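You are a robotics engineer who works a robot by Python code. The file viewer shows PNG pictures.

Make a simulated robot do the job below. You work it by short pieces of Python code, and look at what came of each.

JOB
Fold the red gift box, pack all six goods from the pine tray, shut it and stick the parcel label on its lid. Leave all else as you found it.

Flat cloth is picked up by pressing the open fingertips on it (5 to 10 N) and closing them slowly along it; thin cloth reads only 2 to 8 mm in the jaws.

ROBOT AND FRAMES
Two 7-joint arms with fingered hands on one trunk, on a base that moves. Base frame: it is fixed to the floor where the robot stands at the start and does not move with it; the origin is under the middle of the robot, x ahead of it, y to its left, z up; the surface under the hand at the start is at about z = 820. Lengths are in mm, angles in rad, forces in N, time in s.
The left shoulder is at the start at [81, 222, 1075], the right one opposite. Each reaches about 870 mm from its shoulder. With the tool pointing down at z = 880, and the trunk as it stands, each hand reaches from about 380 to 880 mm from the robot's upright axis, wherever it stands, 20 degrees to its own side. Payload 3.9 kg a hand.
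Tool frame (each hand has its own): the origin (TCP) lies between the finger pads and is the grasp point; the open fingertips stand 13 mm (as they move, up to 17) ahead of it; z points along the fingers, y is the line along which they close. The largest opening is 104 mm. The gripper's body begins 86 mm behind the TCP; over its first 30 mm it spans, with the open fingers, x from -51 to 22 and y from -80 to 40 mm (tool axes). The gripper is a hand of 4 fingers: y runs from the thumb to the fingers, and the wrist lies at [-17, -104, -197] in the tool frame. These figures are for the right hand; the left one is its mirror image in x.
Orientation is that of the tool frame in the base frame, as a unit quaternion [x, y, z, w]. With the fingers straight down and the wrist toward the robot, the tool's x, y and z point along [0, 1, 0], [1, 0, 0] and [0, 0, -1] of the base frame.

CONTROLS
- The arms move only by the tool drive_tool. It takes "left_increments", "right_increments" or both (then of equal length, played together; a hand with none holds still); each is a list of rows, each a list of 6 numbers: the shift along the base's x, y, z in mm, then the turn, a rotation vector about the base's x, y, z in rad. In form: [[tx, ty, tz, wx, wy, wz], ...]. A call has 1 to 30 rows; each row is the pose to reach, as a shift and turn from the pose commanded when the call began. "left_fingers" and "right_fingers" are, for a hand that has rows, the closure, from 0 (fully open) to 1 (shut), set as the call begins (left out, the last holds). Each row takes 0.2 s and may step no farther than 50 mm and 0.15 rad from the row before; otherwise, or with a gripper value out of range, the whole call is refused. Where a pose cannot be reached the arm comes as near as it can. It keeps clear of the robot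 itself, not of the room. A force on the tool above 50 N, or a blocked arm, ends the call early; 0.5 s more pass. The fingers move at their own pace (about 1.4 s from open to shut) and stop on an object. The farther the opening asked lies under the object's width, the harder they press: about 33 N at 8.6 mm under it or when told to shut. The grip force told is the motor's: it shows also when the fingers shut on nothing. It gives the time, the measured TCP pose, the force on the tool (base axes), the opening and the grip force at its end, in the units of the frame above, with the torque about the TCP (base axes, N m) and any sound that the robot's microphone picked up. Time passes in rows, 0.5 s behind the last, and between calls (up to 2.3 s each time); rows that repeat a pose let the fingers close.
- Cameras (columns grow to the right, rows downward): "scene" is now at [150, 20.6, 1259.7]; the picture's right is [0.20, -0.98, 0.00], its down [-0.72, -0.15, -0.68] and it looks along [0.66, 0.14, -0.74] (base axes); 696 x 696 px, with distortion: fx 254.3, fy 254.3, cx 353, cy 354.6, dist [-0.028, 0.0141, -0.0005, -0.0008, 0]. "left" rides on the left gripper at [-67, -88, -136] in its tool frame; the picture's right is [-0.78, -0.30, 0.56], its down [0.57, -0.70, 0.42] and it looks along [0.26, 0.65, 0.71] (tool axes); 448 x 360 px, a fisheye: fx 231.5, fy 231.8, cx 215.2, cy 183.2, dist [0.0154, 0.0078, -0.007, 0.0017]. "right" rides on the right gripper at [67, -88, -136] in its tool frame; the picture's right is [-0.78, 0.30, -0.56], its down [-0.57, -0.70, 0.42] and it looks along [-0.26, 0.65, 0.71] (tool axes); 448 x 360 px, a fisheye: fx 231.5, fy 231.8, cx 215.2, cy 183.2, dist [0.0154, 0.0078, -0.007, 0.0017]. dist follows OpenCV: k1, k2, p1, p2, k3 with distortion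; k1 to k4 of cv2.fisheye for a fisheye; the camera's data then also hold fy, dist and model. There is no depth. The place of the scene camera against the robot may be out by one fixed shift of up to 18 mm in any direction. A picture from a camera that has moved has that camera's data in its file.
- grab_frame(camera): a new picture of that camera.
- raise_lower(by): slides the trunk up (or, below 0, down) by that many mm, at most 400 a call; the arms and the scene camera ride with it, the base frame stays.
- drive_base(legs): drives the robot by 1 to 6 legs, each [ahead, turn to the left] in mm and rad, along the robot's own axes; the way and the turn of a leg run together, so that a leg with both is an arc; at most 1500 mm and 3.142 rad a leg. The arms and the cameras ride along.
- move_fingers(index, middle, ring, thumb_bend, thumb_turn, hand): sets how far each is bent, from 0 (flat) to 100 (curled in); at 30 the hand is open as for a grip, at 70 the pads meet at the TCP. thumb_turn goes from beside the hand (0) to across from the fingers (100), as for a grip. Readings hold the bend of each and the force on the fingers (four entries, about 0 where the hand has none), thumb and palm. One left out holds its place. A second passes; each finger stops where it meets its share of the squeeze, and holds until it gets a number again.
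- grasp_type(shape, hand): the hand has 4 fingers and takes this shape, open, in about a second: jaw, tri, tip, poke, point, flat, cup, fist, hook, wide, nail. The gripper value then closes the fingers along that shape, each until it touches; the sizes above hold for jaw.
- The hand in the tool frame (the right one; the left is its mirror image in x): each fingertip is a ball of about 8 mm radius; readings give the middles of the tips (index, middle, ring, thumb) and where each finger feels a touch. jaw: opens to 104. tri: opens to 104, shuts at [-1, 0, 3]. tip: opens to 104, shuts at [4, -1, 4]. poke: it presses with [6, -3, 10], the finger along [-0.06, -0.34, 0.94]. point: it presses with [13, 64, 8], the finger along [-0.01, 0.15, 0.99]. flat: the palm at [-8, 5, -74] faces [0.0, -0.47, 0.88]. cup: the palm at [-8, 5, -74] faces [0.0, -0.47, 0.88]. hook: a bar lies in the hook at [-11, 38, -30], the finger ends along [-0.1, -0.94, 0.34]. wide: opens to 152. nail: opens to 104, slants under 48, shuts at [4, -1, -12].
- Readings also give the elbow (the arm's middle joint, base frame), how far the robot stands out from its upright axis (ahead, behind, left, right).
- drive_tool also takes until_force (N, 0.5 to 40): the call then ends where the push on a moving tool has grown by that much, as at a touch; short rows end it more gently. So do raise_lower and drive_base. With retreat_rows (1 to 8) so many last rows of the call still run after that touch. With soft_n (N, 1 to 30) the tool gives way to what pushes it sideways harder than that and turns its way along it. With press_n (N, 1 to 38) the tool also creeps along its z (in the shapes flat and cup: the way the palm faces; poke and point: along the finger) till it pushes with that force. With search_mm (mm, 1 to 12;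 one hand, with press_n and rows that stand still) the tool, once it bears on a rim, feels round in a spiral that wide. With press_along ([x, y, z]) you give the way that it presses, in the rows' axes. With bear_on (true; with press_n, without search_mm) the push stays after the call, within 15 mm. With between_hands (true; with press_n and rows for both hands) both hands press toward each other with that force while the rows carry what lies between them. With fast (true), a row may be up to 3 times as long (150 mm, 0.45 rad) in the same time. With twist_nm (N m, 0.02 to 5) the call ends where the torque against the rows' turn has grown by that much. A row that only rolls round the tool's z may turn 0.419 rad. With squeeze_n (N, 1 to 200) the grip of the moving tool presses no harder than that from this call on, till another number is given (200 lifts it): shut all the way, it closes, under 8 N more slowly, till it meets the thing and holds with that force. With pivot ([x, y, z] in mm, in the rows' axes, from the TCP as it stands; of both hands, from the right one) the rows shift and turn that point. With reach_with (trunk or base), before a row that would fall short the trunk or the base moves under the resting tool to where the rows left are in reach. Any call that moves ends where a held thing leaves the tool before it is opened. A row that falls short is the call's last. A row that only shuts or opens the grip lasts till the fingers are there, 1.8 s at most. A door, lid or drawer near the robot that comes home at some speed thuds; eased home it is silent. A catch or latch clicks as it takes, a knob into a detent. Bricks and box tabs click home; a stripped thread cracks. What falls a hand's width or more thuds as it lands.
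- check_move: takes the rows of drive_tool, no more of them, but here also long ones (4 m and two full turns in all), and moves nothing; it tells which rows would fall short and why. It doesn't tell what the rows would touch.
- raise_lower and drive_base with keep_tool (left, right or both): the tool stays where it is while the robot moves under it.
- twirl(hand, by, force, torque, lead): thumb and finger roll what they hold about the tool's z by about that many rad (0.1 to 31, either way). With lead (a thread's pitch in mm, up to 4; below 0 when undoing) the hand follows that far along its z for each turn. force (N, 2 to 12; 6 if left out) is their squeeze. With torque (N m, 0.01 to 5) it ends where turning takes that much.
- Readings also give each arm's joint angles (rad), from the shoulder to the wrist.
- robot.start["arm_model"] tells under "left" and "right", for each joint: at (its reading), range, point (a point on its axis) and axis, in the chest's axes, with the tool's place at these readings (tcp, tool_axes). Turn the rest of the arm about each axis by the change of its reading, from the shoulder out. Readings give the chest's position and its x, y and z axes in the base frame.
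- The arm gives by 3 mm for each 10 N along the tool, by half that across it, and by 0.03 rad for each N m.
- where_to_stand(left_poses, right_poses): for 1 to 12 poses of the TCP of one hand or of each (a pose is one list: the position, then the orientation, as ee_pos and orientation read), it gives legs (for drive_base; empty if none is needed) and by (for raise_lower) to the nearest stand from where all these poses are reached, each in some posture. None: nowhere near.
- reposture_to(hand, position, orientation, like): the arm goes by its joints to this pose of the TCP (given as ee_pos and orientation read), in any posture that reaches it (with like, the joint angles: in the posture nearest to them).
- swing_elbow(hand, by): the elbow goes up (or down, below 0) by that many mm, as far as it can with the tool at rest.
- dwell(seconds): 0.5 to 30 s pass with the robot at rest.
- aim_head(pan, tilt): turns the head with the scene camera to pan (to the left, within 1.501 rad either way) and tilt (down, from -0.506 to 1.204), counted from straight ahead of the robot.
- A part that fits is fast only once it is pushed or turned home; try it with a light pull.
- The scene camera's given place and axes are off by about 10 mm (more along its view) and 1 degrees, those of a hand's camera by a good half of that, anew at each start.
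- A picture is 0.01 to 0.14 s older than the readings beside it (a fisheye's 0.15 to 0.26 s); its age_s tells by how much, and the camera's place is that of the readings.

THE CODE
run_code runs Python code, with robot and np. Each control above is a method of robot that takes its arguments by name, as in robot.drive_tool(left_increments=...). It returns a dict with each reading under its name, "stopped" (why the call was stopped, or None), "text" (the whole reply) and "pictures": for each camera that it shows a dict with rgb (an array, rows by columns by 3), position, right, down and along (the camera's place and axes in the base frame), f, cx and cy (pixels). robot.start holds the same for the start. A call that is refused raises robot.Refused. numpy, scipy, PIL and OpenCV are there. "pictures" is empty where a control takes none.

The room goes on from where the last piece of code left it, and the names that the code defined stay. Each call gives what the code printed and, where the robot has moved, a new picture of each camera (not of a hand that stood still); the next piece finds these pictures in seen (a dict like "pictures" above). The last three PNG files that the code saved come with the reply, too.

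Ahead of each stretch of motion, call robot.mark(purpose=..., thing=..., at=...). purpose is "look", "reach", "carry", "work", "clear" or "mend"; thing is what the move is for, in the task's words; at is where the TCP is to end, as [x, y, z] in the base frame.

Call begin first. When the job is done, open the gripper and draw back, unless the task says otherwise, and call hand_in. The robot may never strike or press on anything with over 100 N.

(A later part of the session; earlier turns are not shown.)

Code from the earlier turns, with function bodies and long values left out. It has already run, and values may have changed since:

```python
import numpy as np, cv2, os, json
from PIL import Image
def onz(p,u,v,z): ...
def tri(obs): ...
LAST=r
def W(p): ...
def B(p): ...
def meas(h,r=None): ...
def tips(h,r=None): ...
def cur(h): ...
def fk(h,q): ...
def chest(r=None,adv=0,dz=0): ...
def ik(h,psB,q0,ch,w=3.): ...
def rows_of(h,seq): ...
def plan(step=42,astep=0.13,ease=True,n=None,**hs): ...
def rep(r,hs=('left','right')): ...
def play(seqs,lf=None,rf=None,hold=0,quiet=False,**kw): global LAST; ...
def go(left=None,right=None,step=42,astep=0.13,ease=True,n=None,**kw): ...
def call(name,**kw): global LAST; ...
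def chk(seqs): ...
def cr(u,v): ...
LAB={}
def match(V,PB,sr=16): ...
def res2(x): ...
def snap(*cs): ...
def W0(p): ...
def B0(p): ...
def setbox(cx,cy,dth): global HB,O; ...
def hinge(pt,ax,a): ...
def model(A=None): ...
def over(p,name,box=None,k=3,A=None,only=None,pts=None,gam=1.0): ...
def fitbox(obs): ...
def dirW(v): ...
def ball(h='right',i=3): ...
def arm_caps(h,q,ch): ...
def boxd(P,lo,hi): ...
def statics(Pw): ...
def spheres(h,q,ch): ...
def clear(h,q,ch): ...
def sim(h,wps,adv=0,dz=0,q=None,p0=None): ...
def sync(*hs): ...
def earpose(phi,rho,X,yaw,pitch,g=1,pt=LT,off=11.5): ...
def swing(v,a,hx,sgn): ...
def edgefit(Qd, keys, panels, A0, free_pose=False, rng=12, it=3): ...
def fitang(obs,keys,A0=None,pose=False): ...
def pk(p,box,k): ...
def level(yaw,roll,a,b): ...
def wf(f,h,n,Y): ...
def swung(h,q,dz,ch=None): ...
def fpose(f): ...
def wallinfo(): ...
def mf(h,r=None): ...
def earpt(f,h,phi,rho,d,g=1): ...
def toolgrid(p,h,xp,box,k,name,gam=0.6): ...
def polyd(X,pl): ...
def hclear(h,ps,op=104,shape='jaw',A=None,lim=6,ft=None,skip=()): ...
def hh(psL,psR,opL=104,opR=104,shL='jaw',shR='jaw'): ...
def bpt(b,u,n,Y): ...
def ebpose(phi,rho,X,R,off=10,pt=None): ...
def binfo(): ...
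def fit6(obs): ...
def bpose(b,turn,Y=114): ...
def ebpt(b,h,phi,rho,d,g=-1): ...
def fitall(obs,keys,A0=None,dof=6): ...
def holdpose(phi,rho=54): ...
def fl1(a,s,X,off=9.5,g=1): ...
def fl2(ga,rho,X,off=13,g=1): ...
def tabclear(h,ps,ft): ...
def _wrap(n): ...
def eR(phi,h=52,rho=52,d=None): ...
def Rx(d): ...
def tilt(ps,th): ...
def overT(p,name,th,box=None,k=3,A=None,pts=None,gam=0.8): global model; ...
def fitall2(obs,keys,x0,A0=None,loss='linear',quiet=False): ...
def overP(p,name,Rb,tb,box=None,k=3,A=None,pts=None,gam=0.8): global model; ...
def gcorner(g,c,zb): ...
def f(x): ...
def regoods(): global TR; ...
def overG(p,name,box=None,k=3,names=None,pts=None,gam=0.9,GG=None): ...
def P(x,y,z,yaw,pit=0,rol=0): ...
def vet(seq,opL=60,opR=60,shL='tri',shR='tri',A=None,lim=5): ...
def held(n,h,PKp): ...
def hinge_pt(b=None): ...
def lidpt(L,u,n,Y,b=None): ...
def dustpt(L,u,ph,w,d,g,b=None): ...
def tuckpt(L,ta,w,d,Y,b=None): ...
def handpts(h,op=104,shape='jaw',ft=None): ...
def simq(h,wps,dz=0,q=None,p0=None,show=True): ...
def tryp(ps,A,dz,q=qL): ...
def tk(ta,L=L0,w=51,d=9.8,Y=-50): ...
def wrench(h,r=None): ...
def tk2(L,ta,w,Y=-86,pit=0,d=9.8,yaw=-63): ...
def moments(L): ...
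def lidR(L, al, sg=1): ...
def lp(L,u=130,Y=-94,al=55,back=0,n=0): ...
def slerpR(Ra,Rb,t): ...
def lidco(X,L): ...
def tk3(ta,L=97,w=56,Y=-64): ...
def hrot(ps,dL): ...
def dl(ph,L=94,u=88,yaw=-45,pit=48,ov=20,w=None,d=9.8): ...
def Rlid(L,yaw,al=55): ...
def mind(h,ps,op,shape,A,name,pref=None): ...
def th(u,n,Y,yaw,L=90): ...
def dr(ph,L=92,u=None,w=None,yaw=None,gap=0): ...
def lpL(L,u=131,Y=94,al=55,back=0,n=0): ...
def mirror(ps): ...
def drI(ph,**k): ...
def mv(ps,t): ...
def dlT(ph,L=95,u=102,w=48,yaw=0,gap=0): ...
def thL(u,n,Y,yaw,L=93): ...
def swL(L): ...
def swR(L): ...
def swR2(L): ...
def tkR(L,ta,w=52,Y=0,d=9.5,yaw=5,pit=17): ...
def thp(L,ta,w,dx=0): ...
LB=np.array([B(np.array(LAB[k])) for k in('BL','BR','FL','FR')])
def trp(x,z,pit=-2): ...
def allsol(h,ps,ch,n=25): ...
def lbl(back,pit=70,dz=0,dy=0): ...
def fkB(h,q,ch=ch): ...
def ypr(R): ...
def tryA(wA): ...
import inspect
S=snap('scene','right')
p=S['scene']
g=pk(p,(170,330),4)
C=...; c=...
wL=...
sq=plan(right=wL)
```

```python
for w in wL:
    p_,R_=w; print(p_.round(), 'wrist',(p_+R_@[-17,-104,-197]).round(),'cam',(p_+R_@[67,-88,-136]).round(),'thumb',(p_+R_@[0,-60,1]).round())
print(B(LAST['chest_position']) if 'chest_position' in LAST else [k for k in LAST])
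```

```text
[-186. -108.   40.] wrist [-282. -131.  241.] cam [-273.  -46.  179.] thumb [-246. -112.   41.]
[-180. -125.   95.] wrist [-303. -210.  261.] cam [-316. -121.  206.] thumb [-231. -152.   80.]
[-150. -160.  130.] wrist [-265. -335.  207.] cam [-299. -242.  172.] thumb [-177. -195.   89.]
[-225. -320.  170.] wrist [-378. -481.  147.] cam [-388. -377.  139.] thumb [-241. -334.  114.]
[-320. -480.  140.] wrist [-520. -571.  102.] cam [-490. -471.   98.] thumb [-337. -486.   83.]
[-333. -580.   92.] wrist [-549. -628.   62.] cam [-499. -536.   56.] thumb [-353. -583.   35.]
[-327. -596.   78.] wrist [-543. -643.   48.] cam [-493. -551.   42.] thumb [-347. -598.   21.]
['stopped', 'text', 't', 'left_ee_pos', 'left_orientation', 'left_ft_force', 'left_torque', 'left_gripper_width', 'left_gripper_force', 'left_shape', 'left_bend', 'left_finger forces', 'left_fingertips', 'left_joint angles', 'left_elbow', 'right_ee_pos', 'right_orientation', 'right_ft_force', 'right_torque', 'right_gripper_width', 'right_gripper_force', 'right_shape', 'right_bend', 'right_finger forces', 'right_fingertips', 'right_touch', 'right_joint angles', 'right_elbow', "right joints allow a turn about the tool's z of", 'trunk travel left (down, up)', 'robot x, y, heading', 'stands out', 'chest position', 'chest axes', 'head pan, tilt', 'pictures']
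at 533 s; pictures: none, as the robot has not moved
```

```python
wL=[trp(-196,34),P(-180,-125,95,28,14),P(-150,-160,140,52,42),P(-225,-320,190,42,68),P(-325,-480,155,20,72),lbl(50,70,18,16),lbl(44)]
q_end=np.array([-0.8,0.25,0.24,1.4,-0.16,1.3,0.55])
q_end,e,pts=ik('right',wL[-1],q_end,chest()); print(q_end.round(2),e)
simq('right',wL[::-1][1:],q=q_end,p0=wL[-1])
sq=plan(right=wL); print(len(sq['right'])); chk(sq)
```

```text
[-0.8  0.3  0.2  1.4 -0.2  1.4  0.6] 0.005153641698362405
right [-335. -581.   96.] err 0.0/0.0 q [-0.89, 0.22, 0.23, 1.48, -0.18, 1.33, 0.56] elb [-709. -422.  295.] {}
right [-325. -480.  155.] err 0.0/0.0 q [-1.05, 0.2, 0.12, 1.8, -0.31, 1.29, 0.6] elb [-740. -402.  329.] {}
right [-225. -320.  190.] err 0.0/0.0 q [-0.85, 0.35, -0.14, 2.01, -0.59, 0.96, 0.78] elb [-698. -449.  293.] {}
right [-150. -160.  140.] err 0.1/0.1 q [-0.24, 0.73, -0.68, 2.0, -0.95, 0.15, 1.31] elb [-528. -551.  261.] {}
right [-180. -125.   95.] err 0.0/0.1 q [0.12, 0.67, -1.21, 2.17, -0.41, -1.03, 1.07] elb [-436. -529.  247.] {}
right [-186. -108.   40.] err 0.0/0.0 q [0.11, 0.32, -1.17, 1.92, -0.35, -1.43, 1.22] elb [-441. -436.  208.] {'goods': (59, 'palm')}
23
every row is in reach
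right fingertips at the last pose, as now bent (base frame): [[405.0, 11.0, 954.0], [401.0, -12.0, 955.0], [394.0, -35.0, 956.0], [361.0, 7.0, 843.0]]
at 535 s; pictures: scene
```

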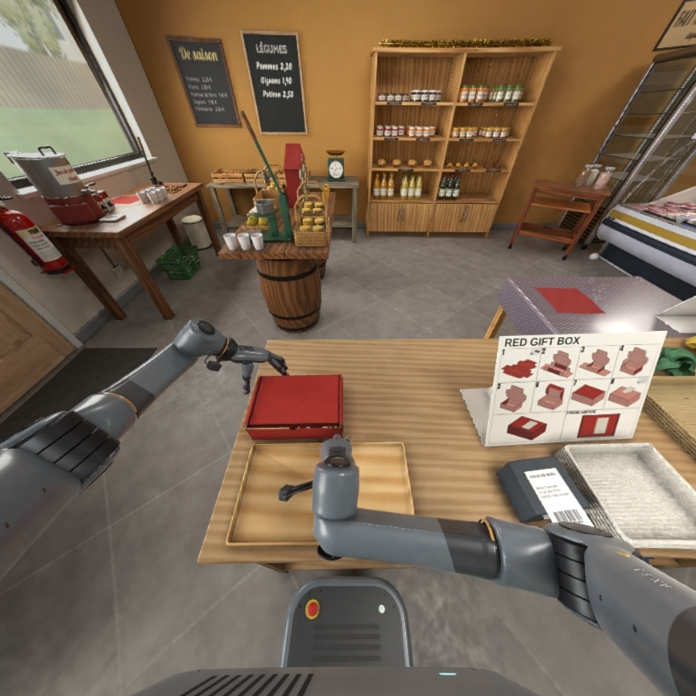

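```python
wL2=wL[:-1]+[lbl(50,70,4,2)]
sq=plan(right=wL2)
robot.mark(purpose='reach',thing='parcel label',at=W(lbl(0)[0]).tolist())
r=play(sq); print(r['right_joint angles'])
S=snap('scene','right')
Image.fromarray(S['right']['rgb']).resize((1344,1080),Image.LANCZOS).save('r.png')
Image.fromarray(S['scene']['rgb'][400:696,420:696]).resize((1104,1184),Image.LANCZOS).save('s.png')
```

```text
right joints allow a turn about the tool's z of [1.396, -4.014]
t=540.5 right: tcp [-333.  -595.8   87.3] dev [ 0.3 -1.5  5.1] F [-0.7  0.4 -0.5] w 101.4 ff [0.0, 0.1, 0.0, 0.0, 0.0, 0.0] elb [-698.3 -431.8  291.1]
[-0.845, 0.253, 0.241, 1.403, -0.159, 1.354, 0.553]
at 541 s; pictures: scene, right, r.png, s.png
```

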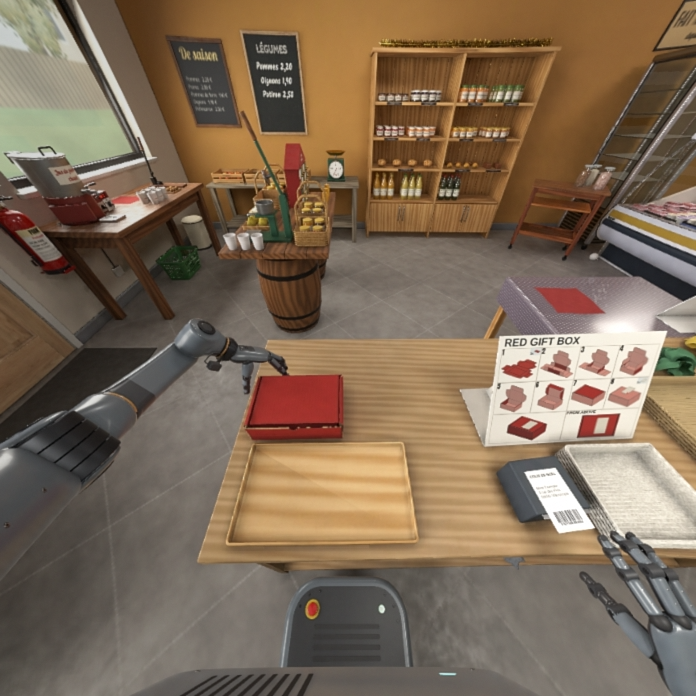

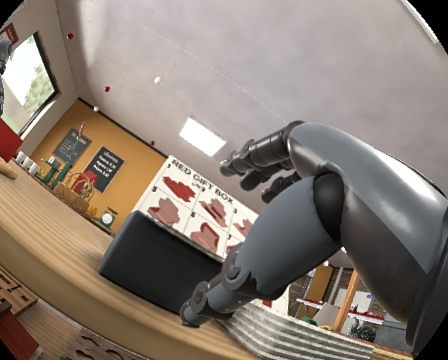

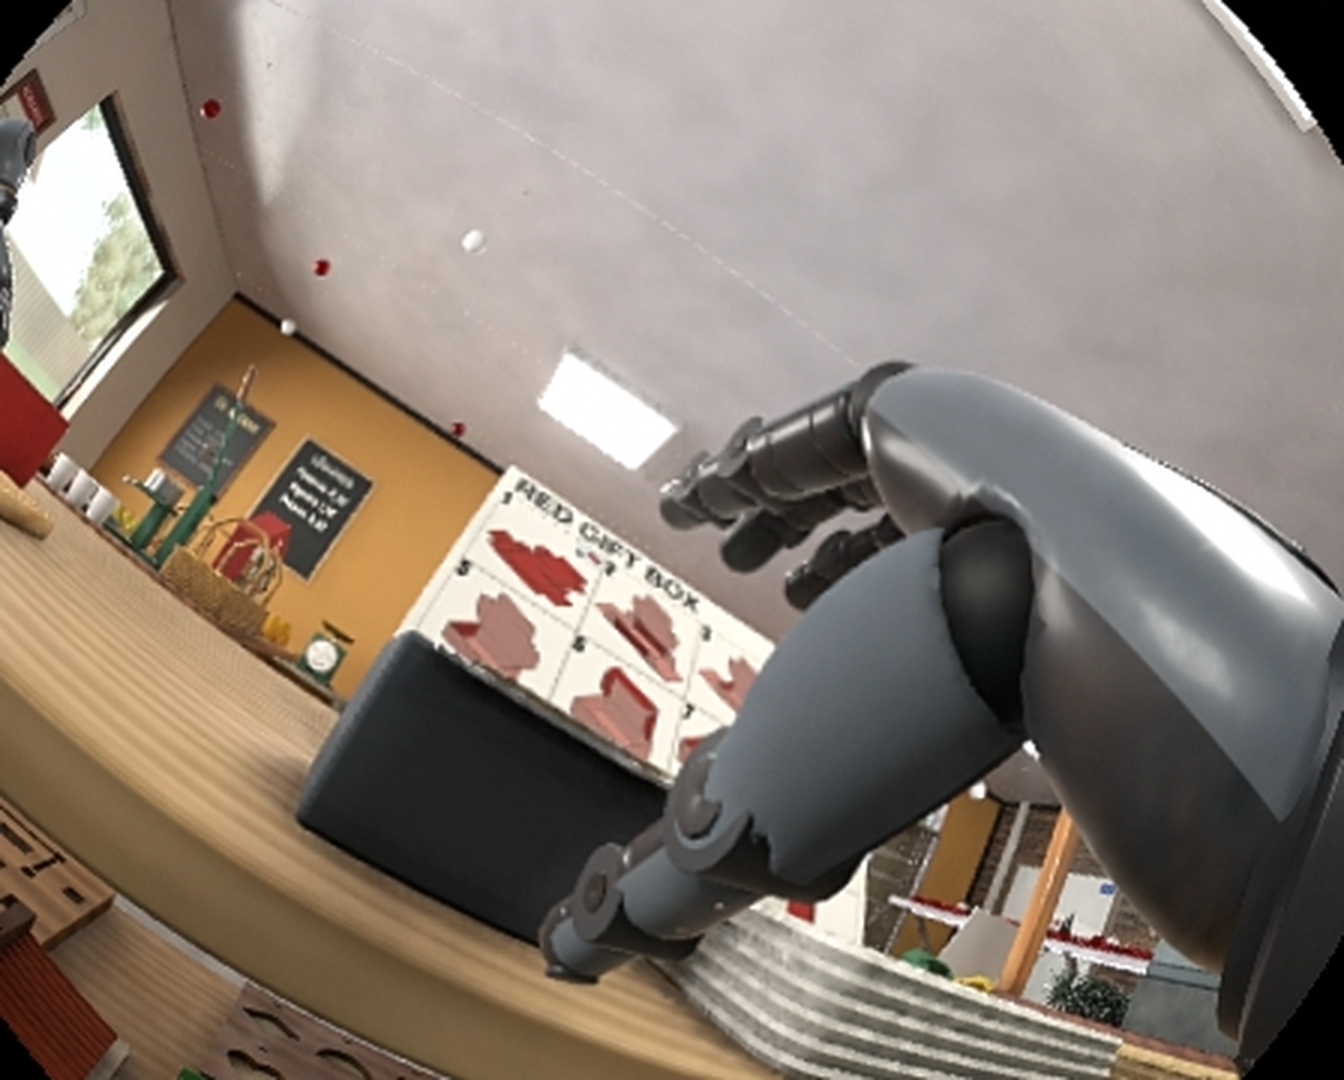

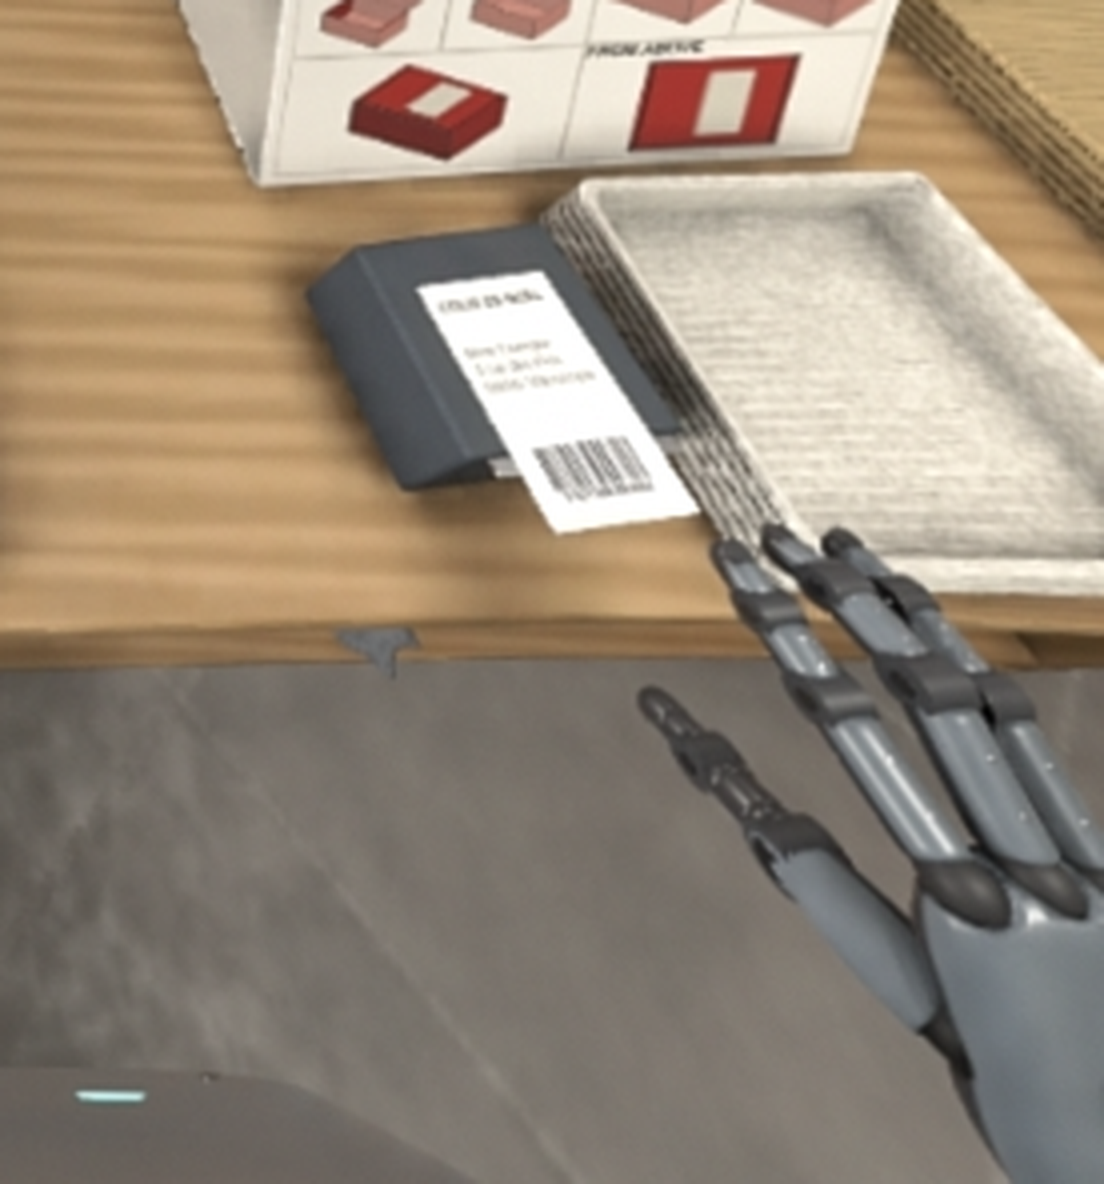

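```python
S=snap('scene','right')
pr=S['right']; ps=S['scene']
over(pr,'r.png',box=(90,190,260,330),k=8,only=[],pts=list(LB)+[B(LAB[k]) for k in('pBL','pFL','pFR')],gam=0.6)
over(ps,'s.png',box=(490,445,630,600),k=8,only=[],pts=list(LB)+[B(LAB[k]) for k in('pBL','pFL','pFR')]+list(tips('right')))
print(B(pr['position']), meas('right'))
```

```text
[-493.1 -550.    52.2] (array([-333. , -595.8,   87.3]), array([[-0.1,  0.3,  0.9],
       [ 1. ,  0.1,  0.1],
       [-0. ,  0.9, -0.3]]))
at 543 s; pictures: r.png, s.png
```

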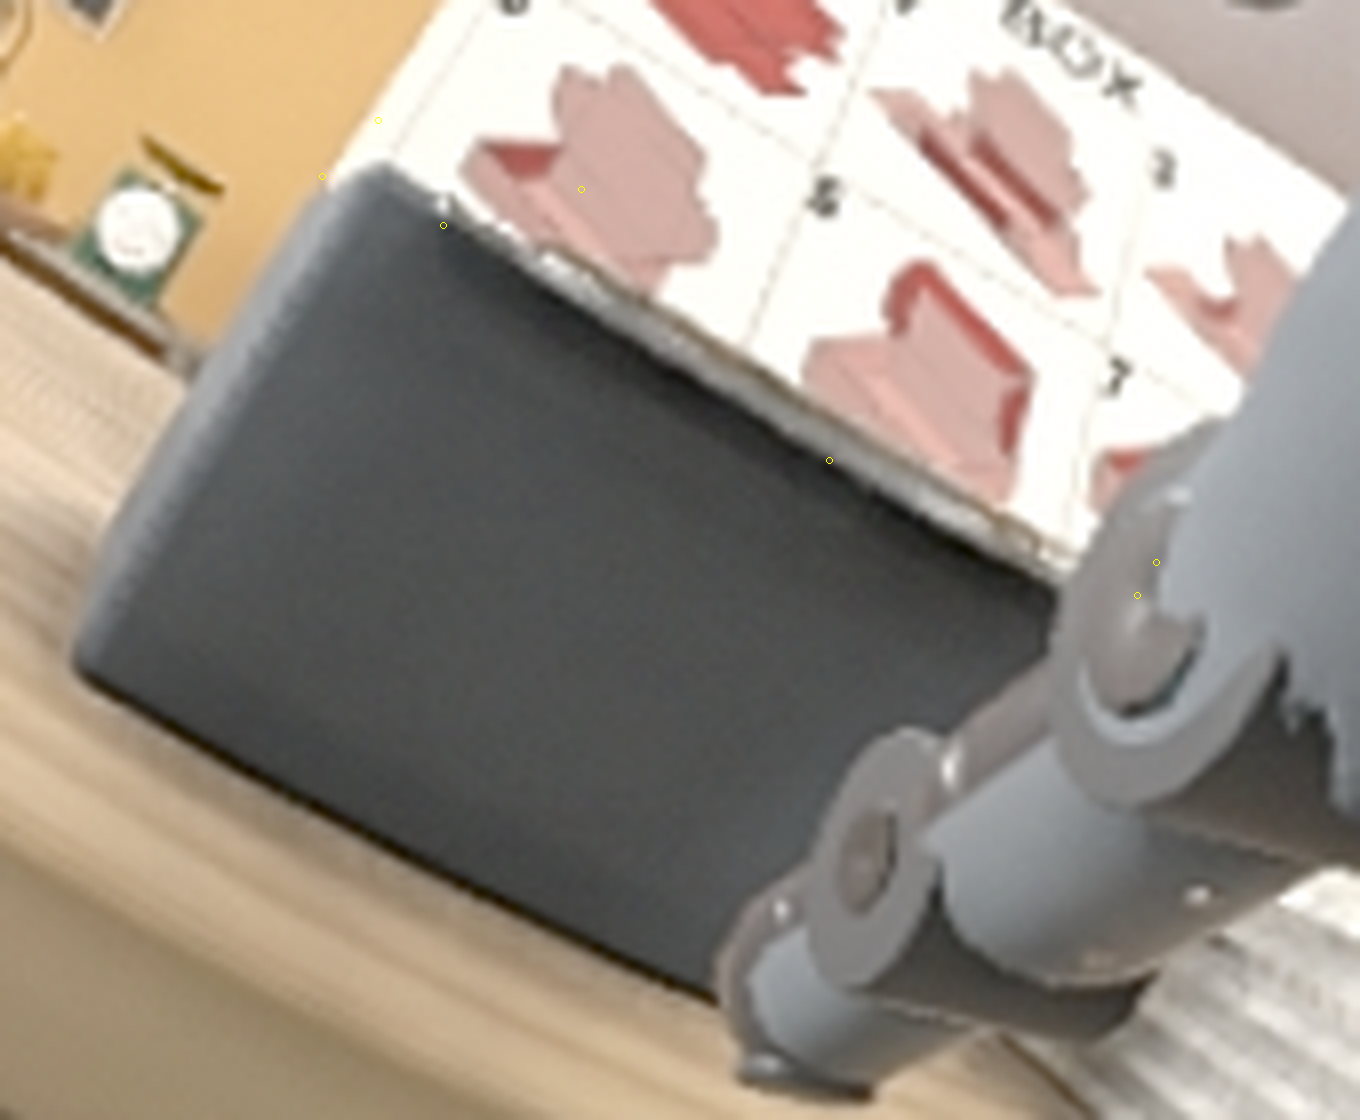

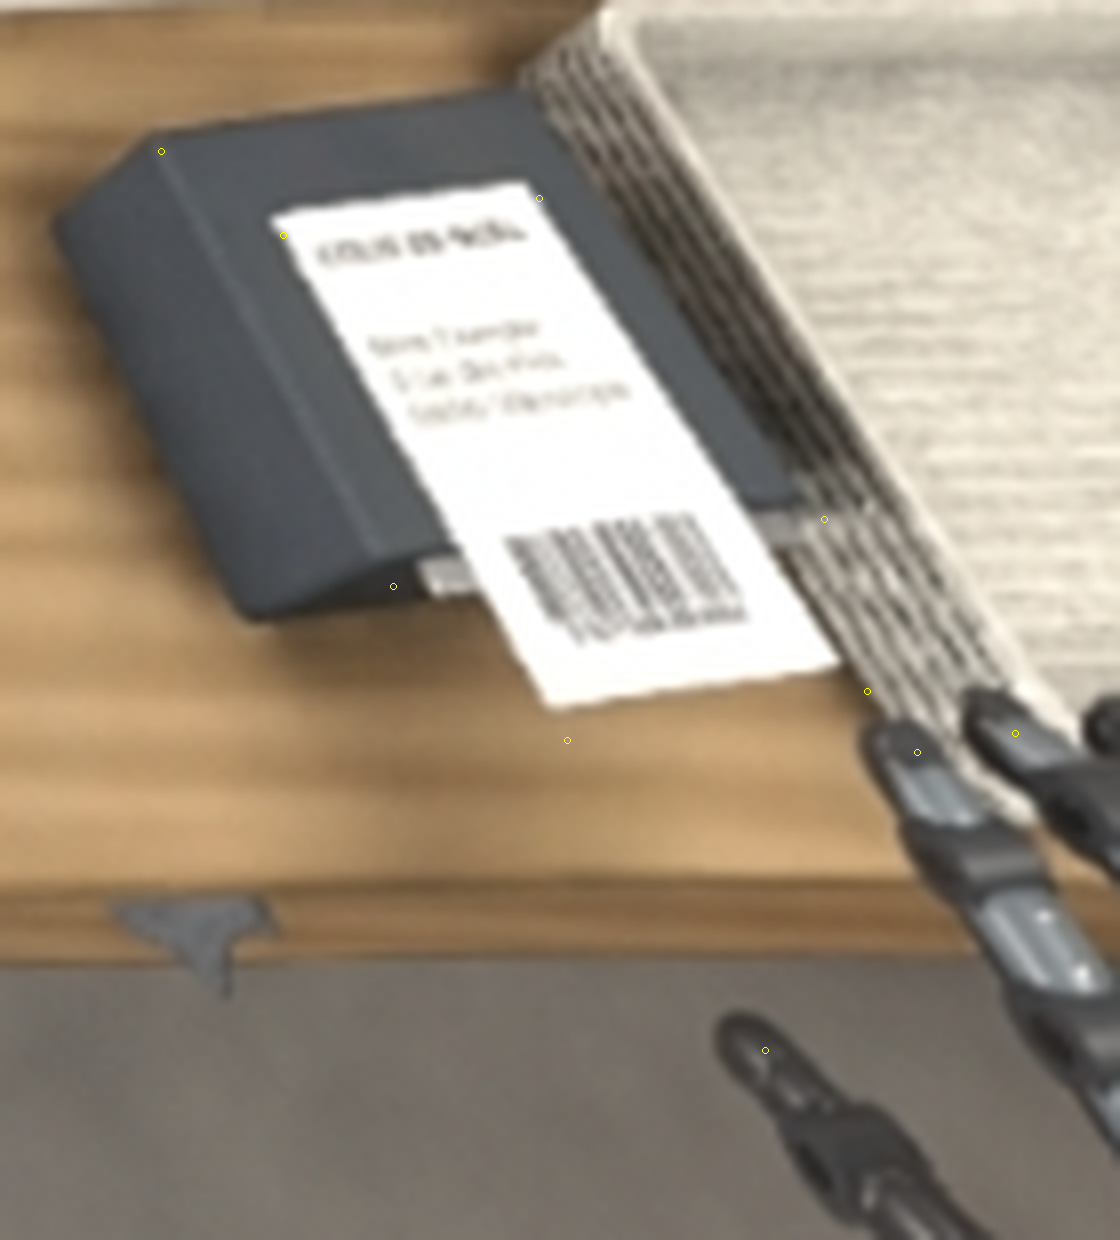

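```python
gr=pk(pr,(90,190),8); gs0=pk(ps,(490,445),8)
for off in ((0,0),(18,6)):
    gs=lambda u,v:gs0(u+off[0],v+off[1])
    print('off',off)
    for n,a,b in (('pFL top',(385,165),(378,558)),('pFL bot',(75,668),(250,618)),('FL',(572,250),(553,708)),('bar L',(440,205),(428,585))):
        X=tri([gr(*a),gs(*b)]) ; print(n,X if isinstance(X,tuple) else B(X))
im=pr['rgb'][205:275,130:235].astype(float)
Image.fromarray(im.astype(np.uint8)).resize((105*13,70*13),Image.BICUBIC).save('r.png')
```

```text
off (0, 0)
pFL top (array([460.6,  45.2, 893.5]), [array([-0.8, -0.1]), array([ 0.4, -0. ])])
pFL bot (array([460.8,  44.3, 822.1]), [array([ 1.1, -0.1]), array([-0.5,  0.2])])
FL (array([423.4,  31.6, 894.3]), [array([ 0.5, -0.1]), array([-0.3,  0. ])])
bar L (array([452.3,  38.4, 893. ]), [array([ 0. , -0.1]), array([-0.,  0.])])
off (18, 6)
pFL top (array([458.6,  44.3, 894.3]), [array([ 0.9, -0.1]), array([-0.5,  0.1])])
pFL bot (array([458.2,  43.4, 823.5]), [array([ 2.9, -0.1]), array([-1.3,  0.4])])
FL (array([421.8,  30.9, 895. ]), [array([ 2.4, -0.2]), array([-1.3,  0. ])])
bar L (array([450.4,  37.5, 893.7]), [array([ 1.7, -0.1]), array([-0.9,  0.1])])
at 543 s; pictures: r.png
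```

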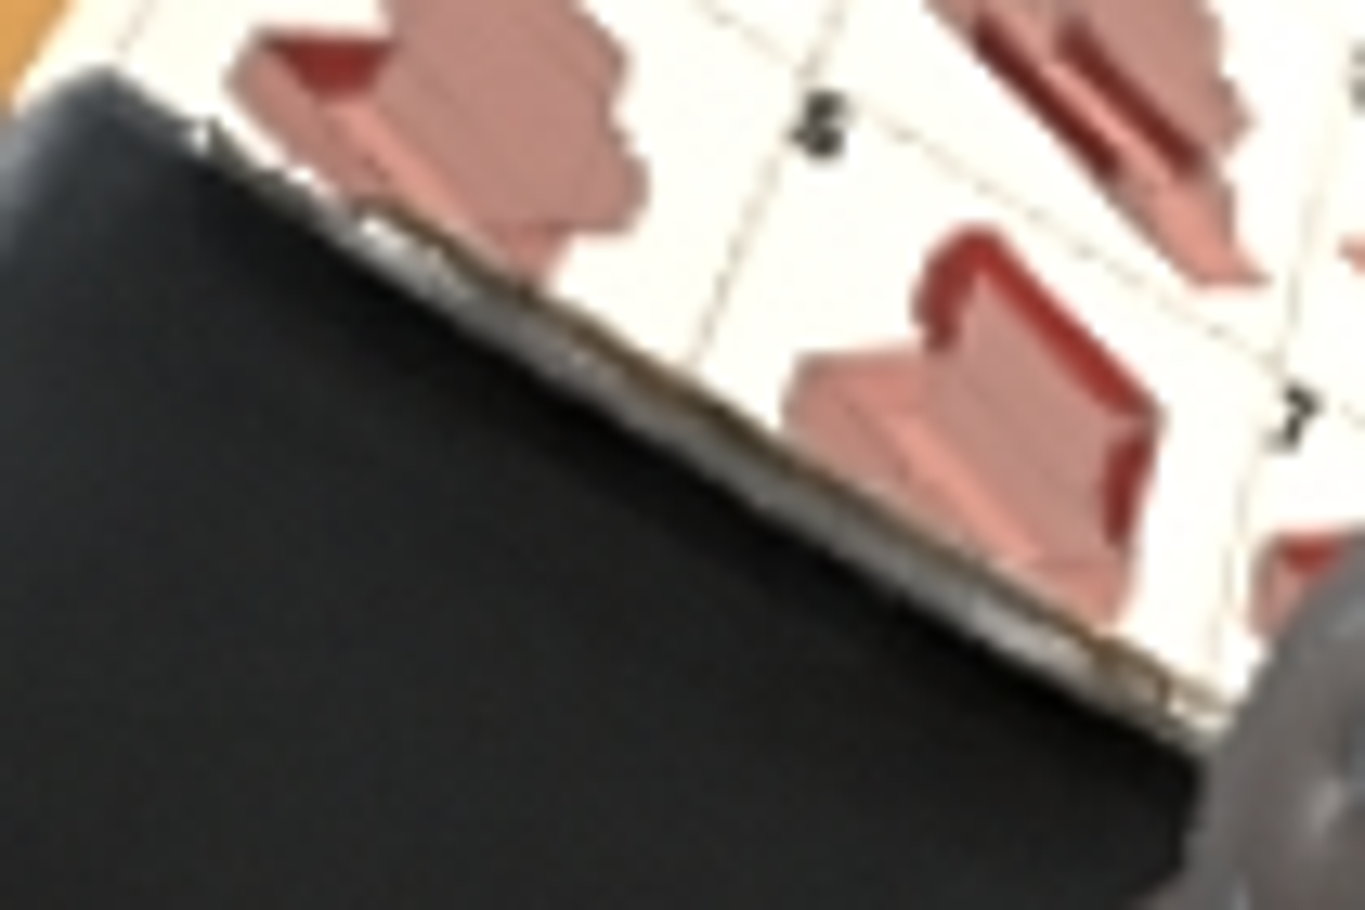

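```python
gs=lambda u,v:gs0(u+8,v+3)
Lw=np.array([onz(*gs(*q),894.6) for q in [(272,216),(526,182),(553,708),(840,662)]]); LB=np.array([B(x) for x in Lw]); print(Lw.round(1),LB.round(1))
cF=(LB[2]+LB[3])/2; cB=(LB[0]+LB[1])/2; ax=(cB-cF); print('len',np.linalg.norm(ax),'wid',np.linalg.norm(LB[2]-LB[3]),np.linalg.norm(LB[0]-LB[1])); ax/=np.linalg.norm(ax); yawL=np.degrees(np.arctan2(ax[1],ax[0])); print(cF,yawL)
bar=[B(onz(*gs(*q),893.5)) for q in [(436,598),(822,545)]]; print([(b-cF)@ax for b in bar], (B(np.array([459.5,44.8,894]))-cF)@ax)
r=call('grasp_type',shape='tri',hand='right'); rep(r,['right']); print(r['right_fingertips'])
```

```text
[[534.8   7.8 894.6]
 [519.6 -68.7 894.6]
 [422.2  30.  894.6]
 [408.3 -44.8 894.6]] [[-182.7 -540.    74.6]
 [-171.5 -617.1   74.6]
 [-296.2 -556.6   74.6]
 [-284.4 -631.8   74.6]]
len 114.27014460874823 wid 76.09528977945689 77.96677610803094
[-290.3 -594.2   74.6] 7.874145762588753
[np.float64(23.451634483334935), np.float64(23.752173536415654)] 32.83763270376487
t=546.3 right: tcp [-332.9 -595.9   87. ] dev [ 0.4 -1.5  4.8] F [ 0.6 -1.2  0.2] w 101.4 ff [0.0, 0.1, 0.0, 0.0, 0.0, 0.0] elb [-698.3 -431.8  291.1]
[[12.1, 59.7, 2.2], [-10.9, 59.9, 3.2], [-30.9, -7.0, -51.2], [0.8, -60.6, 1.1]]
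at 546 s; pictures: scene
```

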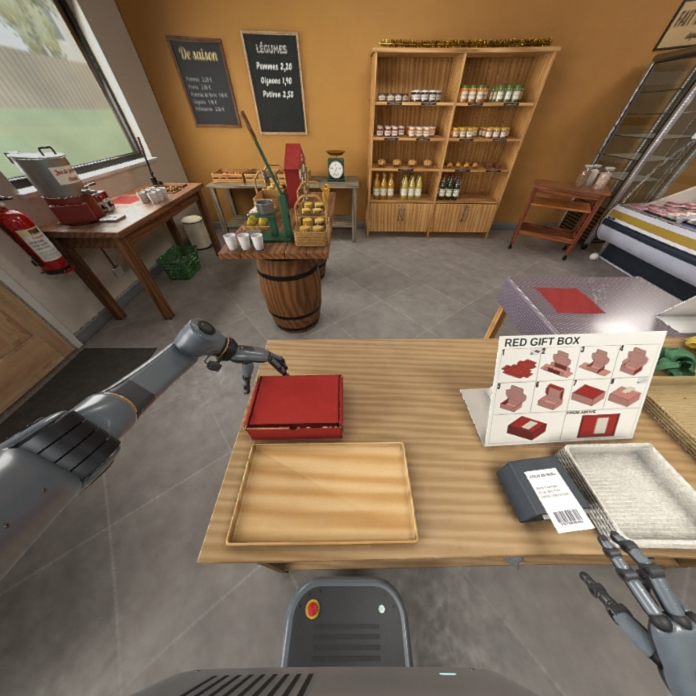

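```python
bias=np.array([0.4,-1.5,4.0])
tg=lbl(1,70,1.0,0); tg=(tg[0]-bias,tg[1])
mid=lbl(24,70,3,0); mid=(mid[0]-bias,mid[1])
r=go(right=[mid,tg],n=7,rf=0.68,squeeze_n=12)
print(tips('right'),lbl(1,70,1.0,0)[0]); print([(t-cF)@ax for t in tips('right')])
S=snap('scene','right'); pr=S['right']; ps=S['scene']
over(pr,'r.png',box=(90,150,300,330),k=6,only=[],pts=list(LB)+list(tips('right')),gam=0.7)
over(ps,'s.png',box=(490,445,650,620),k=7,only=[],pts=list(LB)+list(tips('right')))
```

```text
right joints allow a turn about the tool's z of [1.222, -6.283]
t=550.3 right: tcp [-278.7 -591.5   73.9] dev [ 0.1 -0.4  2.3] F [ 0.2 -0.2 -1.1] w 32.6 ff [0.0, 0.1, 0.0, 0.0, 0.0, 0.1] elb [-673.8 -446.4  267.8]
[[-268.9 -580.6   92. ]
 [-266.8 -600.6   92.9]
 [-328.6 -628.7   86.6]
 [-284.4 -592.4   52.4]] [-278.4 -592.6   75.6]
[np.float64(23.082868402099525), np.float64(22.370691071047986), np.float64(-42.65292056834612), np.float64(6.051842503391214)]
at 551 s; pictures: scene, right, r.png, s.png
```

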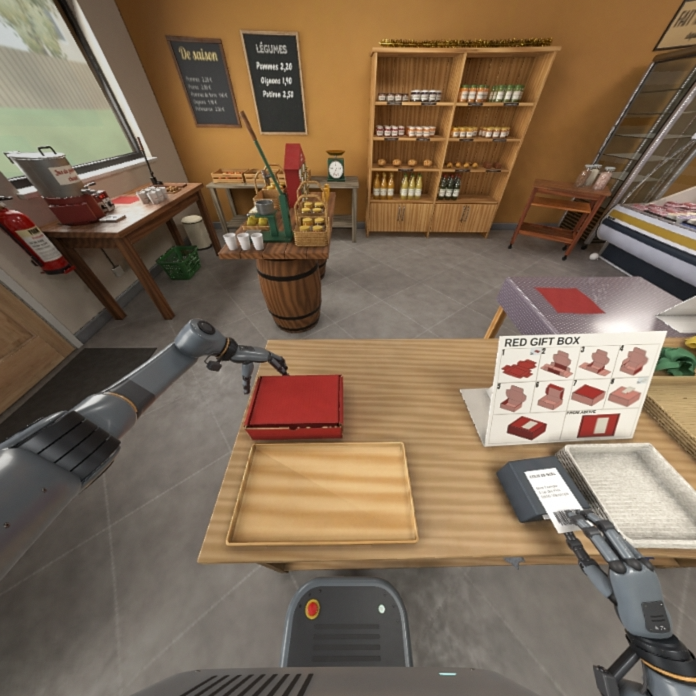

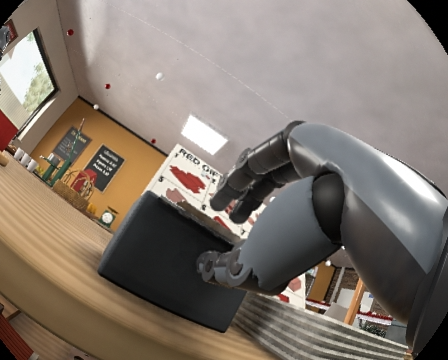

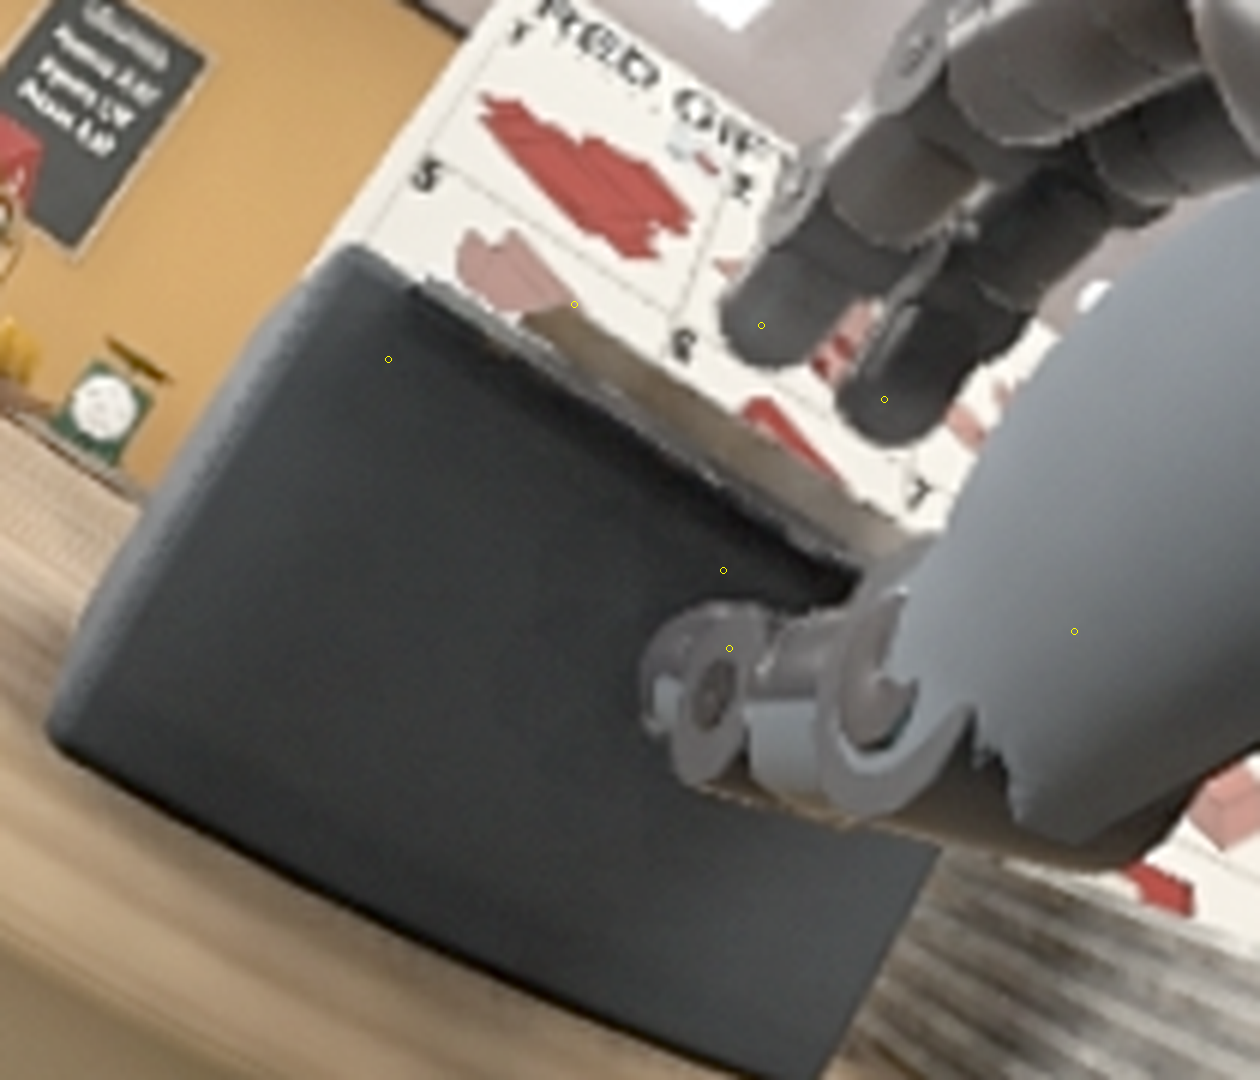

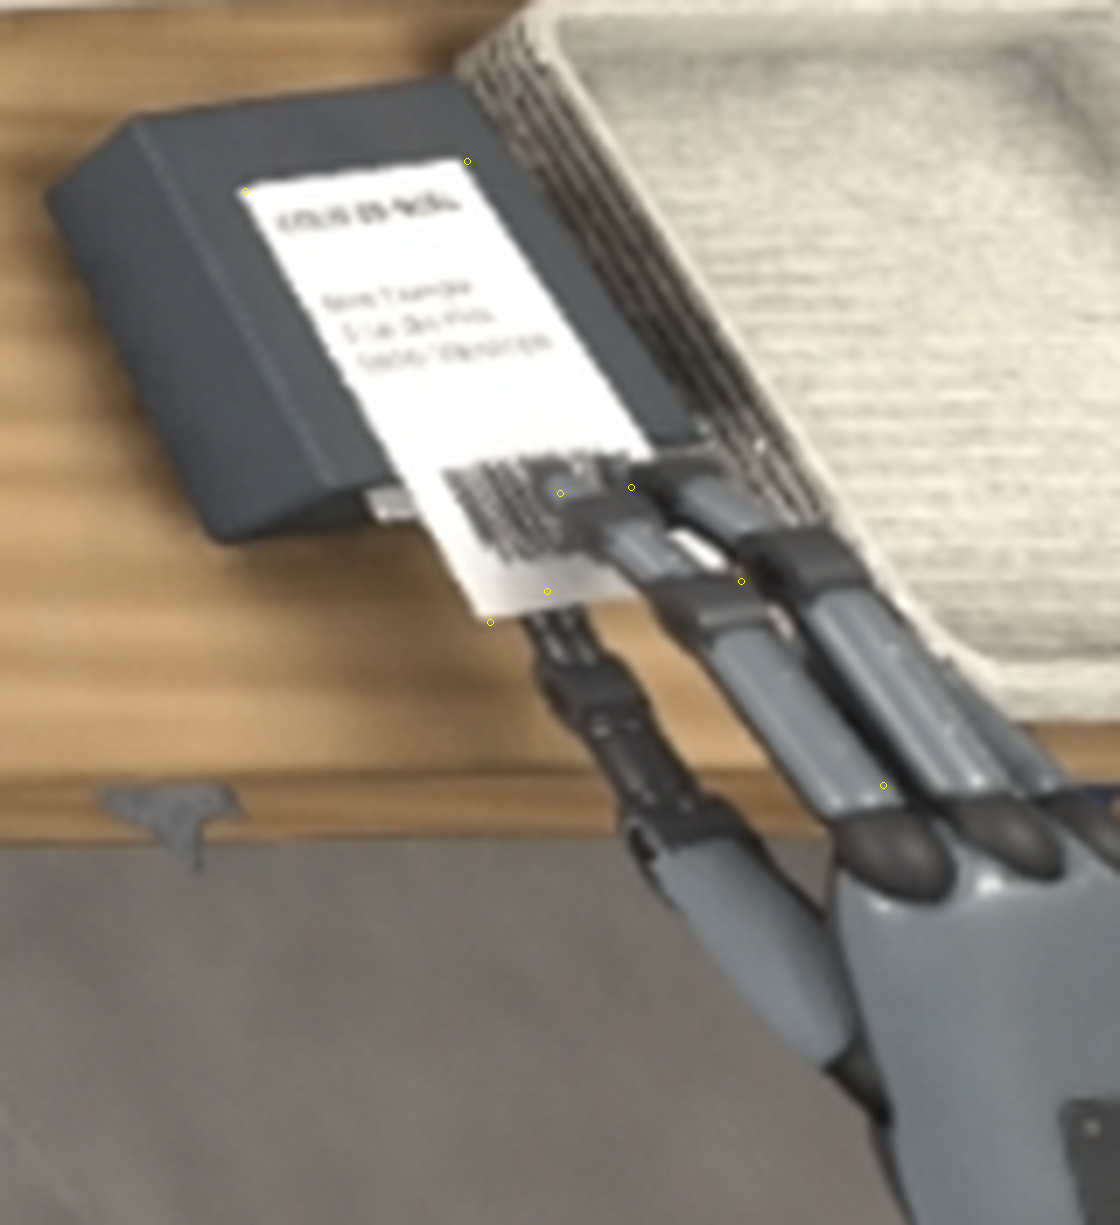

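```python
p0,R0_=cur('right'); tg=(p0+[0,0,2.5]+ax*1.0,R0_)
r=play({'right':[tg]},rf=1.0,hold=4,squeeze_n=12)
print(tips('right'),r['right_gripper_force'],r.get('right_touch')); print([(t-cF)@ax for t in tips('right')])
S=snap('scene','right'); pr=S['right']; ps=S['scene']
over(pr,'r.png',box=(90,150,300,330),k=6,only=[],pts=list(LB)+list(tips('right')),gam=0.7)
over(ps,'s.png',box=(490,445,650,620),k=7,only=[],pts=list(LB)+list(tips('right')))
```

```text
left_mean force [0.09, -0.2, -0.03]
   right_mean force [0.13, -0.33, 0.26]
   right_touch [None, [-12.7, 2.5, 7.4], None, None]
   right joints allow a turn about the tool's z of [1.222, -6.283]
t=554.3 right: tcp [-277.8 -591.3   75.7] dev [ 0.  -0.3  1.6] F [-0.3  0.1  0.5] w 3.9 ff [0.1, 1.0, 0.0, 0.0, 0.1, 0.1] elb [-673.8 -446.4  267.8]
[[-271.6 -581.6   84.1]
 [-269.8 -601.3   82.4]
 [-327.2 -628.1   88.5]
 [-278.7 -590.6   64.8]] 0.2 [None, [-12.7, 2.5, 7.4], None, None]
[np.float64(20.196178063526478), np.float64(19.364835952153584), np.float64(-41.18042022892589), np.float64(11.941506508605945)]
at 555 s; pictures: scene, right, r.png, s.png
```

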